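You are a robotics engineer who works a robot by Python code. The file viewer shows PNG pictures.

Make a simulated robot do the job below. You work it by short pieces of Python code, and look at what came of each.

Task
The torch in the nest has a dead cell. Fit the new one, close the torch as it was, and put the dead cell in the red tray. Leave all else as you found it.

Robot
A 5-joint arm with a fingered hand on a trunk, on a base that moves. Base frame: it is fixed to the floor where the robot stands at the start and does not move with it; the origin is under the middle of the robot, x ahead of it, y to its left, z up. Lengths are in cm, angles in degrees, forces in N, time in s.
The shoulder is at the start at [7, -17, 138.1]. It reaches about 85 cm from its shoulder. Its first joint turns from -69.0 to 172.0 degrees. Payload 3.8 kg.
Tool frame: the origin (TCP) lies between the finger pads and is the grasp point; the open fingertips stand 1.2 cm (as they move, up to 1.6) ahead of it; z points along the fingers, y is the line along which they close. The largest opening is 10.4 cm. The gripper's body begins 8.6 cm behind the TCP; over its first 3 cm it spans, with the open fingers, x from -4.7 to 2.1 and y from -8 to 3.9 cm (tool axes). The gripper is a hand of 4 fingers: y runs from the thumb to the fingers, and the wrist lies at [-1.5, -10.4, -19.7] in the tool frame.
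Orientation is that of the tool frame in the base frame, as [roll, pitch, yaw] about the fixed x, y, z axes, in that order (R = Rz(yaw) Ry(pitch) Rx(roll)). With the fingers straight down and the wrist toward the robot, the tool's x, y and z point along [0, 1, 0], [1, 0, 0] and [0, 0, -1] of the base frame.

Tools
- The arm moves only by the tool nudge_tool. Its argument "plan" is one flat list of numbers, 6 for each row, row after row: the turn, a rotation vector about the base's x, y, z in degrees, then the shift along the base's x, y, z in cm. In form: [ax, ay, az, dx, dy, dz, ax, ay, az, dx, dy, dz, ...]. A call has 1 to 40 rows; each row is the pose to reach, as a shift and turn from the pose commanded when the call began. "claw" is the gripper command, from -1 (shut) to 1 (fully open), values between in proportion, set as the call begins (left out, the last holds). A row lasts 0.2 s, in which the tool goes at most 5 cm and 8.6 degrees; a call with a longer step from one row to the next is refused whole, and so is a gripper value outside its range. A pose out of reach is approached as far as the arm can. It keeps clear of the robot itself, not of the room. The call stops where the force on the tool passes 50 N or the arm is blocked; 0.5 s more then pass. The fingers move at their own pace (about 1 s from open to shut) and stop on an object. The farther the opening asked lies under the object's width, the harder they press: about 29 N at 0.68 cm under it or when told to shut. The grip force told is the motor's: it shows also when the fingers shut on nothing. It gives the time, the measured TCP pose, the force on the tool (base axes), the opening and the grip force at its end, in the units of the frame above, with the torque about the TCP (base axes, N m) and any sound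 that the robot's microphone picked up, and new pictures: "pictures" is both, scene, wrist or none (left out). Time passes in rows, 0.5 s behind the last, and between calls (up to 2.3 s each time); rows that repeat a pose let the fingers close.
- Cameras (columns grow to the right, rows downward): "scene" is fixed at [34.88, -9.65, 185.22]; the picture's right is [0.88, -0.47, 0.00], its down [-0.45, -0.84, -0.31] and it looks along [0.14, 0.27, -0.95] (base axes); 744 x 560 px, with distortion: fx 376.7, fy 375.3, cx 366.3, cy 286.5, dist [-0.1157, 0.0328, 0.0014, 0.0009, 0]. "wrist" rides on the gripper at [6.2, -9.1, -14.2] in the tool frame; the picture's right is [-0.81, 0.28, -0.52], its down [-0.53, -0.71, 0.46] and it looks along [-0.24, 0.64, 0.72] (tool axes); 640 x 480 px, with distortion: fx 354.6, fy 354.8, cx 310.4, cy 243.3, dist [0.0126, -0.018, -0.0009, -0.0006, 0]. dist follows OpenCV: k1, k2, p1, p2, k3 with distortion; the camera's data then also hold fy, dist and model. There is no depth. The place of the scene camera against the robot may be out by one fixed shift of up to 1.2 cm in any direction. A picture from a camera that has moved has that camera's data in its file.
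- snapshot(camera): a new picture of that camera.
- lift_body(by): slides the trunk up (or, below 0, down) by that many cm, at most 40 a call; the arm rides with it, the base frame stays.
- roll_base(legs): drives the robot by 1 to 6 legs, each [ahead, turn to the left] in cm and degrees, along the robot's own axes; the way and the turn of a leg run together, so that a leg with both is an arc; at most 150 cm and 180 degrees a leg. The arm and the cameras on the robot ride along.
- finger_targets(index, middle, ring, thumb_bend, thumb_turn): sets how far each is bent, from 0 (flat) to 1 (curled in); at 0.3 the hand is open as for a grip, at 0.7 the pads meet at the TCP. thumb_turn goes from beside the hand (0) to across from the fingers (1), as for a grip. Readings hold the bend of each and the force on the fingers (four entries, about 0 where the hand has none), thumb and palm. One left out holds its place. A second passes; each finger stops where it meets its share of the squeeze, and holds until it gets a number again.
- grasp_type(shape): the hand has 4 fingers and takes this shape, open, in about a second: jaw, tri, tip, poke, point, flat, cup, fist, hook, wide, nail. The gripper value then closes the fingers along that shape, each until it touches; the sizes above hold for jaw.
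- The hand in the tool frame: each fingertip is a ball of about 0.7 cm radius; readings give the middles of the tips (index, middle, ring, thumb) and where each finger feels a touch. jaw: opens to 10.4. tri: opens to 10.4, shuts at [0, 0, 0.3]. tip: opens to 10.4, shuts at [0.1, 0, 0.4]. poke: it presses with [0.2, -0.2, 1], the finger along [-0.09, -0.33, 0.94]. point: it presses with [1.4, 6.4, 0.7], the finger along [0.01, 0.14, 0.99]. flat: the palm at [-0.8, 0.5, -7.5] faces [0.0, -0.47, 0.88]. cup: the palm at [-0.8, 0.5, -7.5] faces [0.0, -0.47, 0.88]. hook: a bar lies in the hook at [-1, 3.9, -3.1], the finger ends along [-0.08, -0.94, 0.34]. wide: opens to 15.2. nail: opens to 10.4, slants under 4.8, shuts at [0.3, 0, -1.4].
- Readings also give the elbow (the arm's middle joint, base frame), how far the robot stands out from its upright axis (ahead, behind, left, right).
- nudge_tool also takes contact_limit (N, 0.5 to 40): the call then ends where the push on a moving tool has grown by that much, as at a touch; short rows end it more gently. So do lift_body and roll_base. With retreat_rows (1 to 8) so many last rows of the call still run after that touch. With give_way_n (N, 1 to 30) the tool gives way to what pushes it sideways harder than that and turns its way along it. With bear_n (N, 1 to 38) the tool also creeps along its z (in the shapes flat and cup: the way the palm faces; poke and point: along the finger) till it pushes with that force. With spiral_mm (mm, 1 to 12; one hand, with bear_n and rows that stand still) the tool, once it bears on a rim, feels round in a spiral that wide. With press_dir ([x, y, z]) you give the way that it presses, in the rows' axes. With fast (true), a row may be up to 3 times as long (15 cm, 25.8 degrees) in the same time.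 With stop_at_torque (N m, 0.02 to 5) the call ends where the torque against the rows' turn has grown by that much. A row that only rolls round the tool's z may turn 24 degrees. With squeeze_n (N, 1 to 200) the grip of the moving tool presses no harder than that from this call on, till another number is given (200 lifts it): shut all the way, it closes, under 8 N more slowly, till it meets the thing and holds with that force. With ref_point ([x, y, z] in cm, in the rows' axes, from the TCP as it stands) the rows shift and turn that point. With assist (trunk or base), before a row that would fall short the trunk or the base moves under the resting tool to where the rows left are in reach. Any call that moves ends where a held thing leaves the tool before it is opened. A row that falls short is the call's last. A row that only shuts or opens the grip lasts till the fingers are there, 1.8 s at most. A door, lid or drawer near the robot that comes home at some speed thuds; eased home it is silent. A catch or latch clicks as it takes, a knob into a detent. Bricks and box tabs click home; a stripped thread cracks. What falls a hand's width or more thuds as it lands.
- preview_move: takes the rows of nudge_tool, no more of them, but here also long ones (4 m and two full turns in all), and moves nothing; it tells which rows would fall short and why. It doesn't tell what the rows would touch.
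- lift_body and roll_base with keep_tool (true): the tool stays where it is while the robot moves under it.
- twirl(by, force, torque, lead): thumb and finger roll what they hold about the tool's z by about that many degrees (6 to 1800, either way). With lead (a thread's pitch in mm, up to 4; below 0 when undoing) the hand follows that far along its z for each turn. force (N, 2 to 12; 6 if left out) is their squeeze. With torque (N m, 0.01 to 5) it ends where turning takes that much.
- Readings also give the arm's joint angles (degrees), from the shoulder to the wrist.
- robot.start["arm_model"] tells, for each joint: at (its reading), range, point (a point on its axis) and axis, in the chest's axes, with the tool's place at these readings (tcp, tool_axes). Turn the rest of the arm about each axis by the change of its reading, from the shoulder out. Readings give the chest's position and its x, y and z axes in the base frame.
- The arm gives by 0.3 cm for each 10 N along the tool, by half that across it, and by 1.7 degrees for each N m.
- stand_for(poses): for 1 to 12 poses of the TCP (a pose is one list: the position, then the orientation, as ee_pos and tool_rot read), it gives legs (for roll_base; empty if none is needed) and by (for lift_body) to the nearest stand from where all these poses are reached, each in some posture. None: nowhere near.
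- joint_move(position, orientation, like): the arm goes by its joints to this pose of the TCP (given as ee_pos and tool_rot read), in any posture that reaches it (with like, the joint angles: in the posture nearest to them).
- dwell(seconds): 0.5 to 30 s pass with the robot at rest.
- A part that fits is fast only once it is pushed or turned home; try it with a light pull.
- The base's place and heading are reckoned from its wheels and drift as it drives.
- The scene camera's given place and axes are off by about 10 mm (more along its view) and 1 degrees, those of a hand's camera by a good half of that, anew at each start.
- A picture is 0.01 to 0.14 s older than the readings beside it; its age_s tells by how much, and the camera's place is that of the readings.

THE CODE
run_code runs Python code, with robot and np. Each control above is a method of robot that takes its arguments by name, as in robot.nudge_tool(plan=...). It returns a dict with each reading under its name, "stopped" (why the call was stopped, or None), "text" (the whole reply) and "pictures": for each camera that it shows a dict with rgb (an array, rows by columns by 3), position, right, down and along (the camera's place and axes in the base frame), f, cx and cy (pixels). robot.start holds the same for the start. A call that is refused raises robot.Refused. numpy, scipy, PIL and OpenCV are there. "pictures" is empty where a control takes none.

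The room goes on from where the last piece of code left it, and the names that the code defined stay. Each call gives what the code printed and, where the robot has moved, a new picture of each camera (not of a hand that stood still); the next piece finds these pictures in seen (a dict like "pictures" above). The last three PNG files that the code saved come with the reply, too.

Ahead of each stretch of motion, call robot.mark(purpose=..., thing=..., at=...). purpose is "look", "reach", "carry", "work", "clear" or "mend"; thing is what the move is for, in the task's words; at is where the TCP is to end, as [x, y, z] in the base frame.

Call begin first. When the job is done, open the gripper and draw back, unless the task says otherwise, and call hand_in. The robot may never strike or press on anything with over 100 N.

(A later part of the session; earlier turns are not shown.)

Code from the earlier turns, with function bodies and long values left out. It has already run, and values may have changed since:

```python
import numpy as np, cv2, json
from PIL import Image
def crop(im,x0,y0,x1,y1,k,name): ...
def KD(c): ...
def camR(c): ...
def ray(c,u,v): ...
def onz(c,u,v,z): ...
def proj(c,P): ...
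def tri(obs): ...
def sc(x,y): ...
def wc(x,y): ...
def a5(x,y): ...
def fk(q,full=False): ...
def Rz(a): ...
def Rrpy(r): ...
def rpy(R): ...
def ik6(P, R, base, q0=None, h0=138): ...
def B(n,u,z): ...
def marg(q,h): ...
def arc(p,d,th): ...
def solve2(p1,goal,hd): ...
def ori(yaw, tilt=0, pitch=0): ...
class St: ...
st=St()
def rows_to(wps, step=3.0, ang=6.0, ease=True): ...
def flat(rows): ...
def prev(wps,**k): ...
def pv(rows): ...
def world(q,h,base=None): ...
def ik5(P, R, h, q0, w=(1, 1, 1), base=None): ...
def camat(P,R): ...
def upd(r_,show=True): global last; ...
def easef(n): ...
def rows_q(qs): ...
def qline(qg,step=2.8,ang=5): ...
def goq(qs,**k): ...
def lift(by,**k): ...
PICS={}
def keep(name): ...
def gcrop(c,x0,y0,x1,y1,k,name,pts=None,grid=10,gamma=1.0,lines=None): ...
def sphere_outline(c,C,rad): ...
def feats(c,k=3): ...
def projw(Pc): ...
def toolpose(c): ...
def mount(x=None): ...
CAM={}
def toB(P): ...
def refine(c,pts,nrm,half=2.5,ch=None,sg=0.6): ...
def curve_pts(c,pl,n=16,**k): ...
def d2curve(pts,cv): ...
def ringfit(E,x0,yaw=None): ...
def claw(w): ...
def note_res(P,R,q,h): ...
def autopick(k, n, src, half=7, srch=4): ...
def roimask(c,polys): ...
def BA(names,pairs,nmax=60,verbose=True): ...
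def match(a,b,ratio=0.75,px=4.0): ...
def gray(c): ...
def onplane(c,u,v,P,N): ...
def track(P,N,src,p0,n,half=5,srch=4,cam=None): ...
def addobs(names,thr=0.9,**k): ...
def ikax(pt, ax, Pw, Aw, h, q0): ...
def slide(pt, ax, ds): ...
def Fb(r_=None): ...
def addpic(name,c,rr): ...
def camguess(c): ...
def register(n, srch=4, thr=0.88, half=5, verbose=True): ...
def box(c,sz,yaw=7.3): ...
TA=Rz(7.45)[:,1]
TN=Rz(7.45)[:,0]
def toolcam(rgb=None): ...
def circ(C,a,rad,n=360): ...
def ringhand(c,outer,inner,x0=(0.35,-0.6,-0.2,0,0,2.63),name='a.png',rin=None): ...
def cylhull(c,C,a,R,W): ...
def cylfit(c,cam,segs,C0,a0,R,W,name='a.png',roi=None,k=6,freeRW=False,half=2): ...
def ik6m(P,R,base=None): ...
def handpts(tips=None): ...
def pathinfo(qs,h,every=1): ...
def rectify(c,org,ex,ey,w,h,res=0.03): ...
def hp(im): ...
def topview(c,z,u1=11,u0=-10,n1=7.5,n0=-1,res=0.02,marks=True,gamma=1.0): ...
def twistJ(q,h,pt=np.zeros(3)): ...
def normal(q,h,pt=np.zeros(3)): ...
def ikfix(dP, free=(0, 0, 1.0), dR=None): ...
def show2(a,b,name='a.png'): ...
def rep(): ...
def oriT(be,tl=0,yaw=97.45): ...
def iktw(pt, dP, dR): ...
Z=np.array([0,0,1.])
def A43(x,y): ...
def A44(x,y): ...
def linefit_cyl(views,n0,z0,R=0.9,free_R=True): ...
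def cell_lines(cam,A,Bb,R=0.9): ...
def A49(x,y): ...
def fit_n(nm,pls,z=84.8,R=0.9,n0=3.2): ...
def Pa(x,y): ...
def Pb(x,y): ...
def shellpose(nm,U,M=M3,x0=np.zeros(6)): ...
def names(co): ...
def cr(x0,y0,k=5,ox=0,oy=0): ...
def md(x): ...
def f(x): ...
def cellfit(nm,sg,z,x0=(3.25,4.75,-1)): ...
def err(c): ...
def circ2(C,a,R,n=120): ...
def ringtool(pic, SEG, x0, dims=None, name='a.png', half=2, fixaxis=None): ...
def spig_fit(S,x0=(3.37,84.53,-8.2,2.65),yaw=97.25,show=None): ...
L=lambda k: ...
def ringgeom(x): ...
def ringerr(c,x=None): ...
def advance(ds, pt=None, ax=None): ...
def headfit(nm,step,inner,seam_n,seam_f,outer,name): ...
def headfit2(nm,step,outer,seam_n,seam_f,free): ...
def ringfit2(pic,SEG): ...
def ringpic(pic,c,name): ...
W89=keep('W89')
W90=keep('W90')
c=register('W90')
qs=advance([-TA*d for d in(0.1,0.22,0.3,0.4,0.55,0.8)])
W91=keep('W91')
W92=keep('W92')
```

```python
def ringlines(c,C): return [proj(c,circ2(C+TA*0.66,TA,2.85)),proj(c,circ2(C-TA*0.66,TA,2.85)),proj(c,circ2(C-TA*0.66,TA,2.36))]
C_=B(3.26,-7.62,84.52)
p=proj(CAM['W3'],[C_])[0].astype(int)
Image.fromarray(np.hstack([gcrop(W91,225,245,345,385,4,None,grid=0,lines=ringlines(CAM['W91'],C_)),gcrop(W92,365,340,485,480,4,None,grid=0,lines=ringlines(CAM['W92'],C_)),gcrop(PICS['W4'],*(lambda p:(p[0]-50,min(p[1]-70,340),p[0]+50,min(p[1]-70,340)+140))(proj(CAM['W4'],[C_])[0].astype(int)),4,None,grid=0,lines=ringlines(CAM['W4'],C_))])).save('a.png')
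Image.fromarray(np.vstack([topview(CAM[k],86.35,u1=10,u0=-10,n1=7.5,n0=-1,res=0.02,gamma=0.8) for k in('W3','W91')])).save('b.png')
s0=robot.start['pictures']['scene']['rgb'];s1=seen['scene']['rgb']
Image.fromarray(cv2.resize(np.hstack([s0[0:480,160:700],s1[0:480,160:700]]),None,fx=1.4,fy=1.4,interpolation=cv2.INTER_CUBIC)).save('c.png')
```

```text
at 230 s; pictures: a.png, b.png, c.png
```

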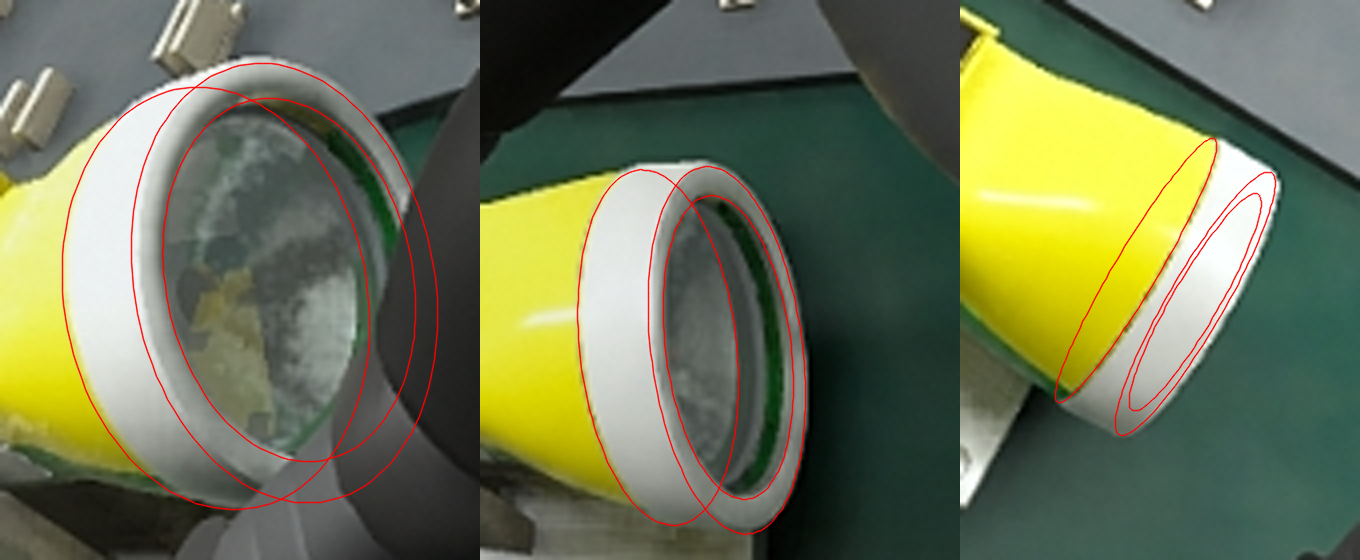

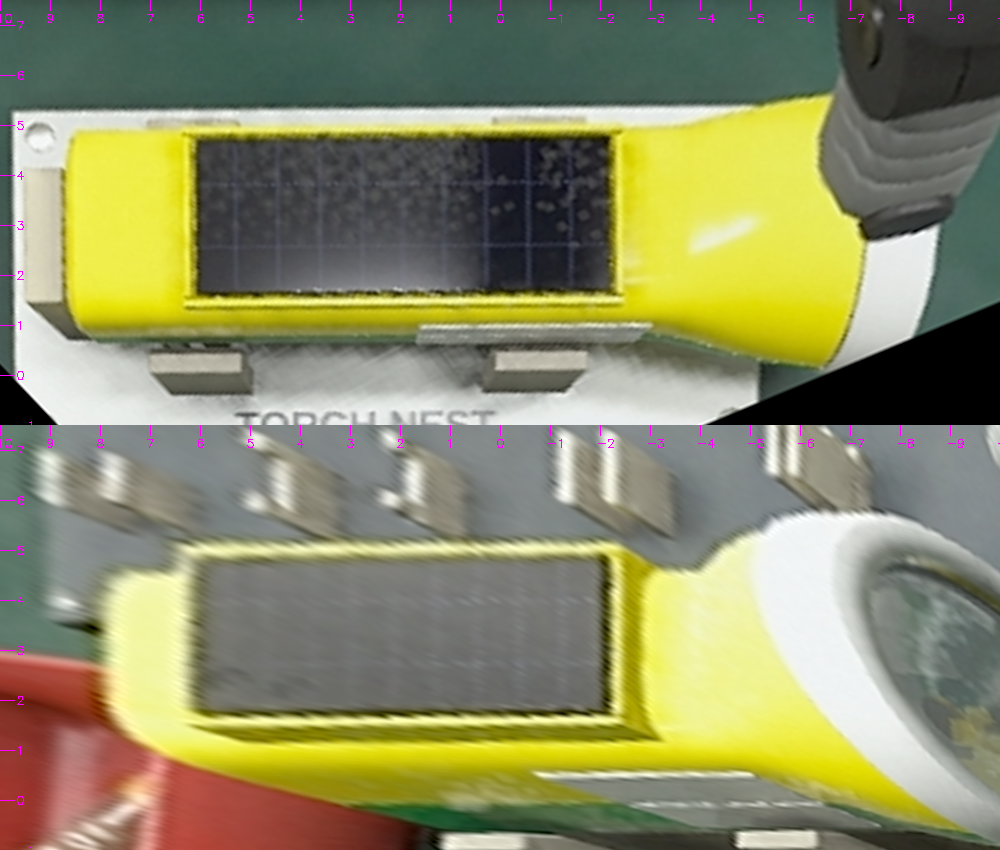

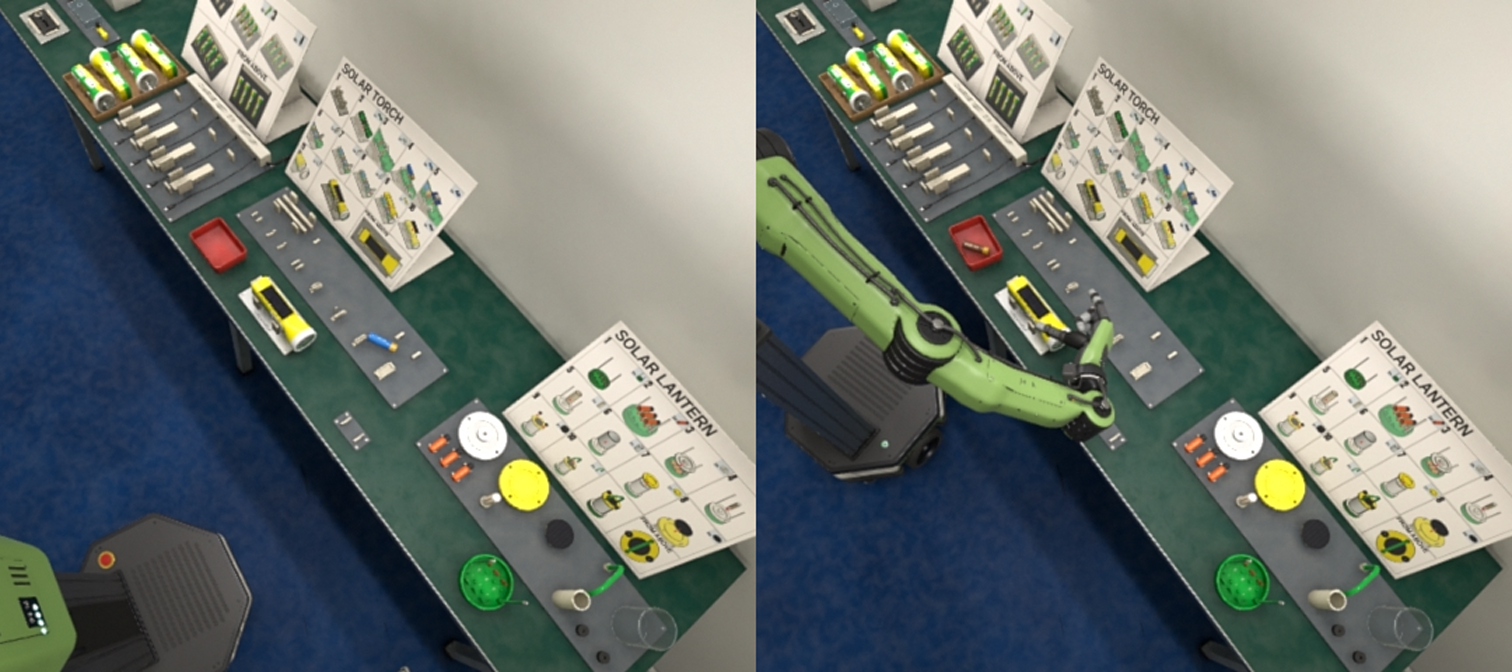

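Request:
hand_in()

```text
Handed in.
```

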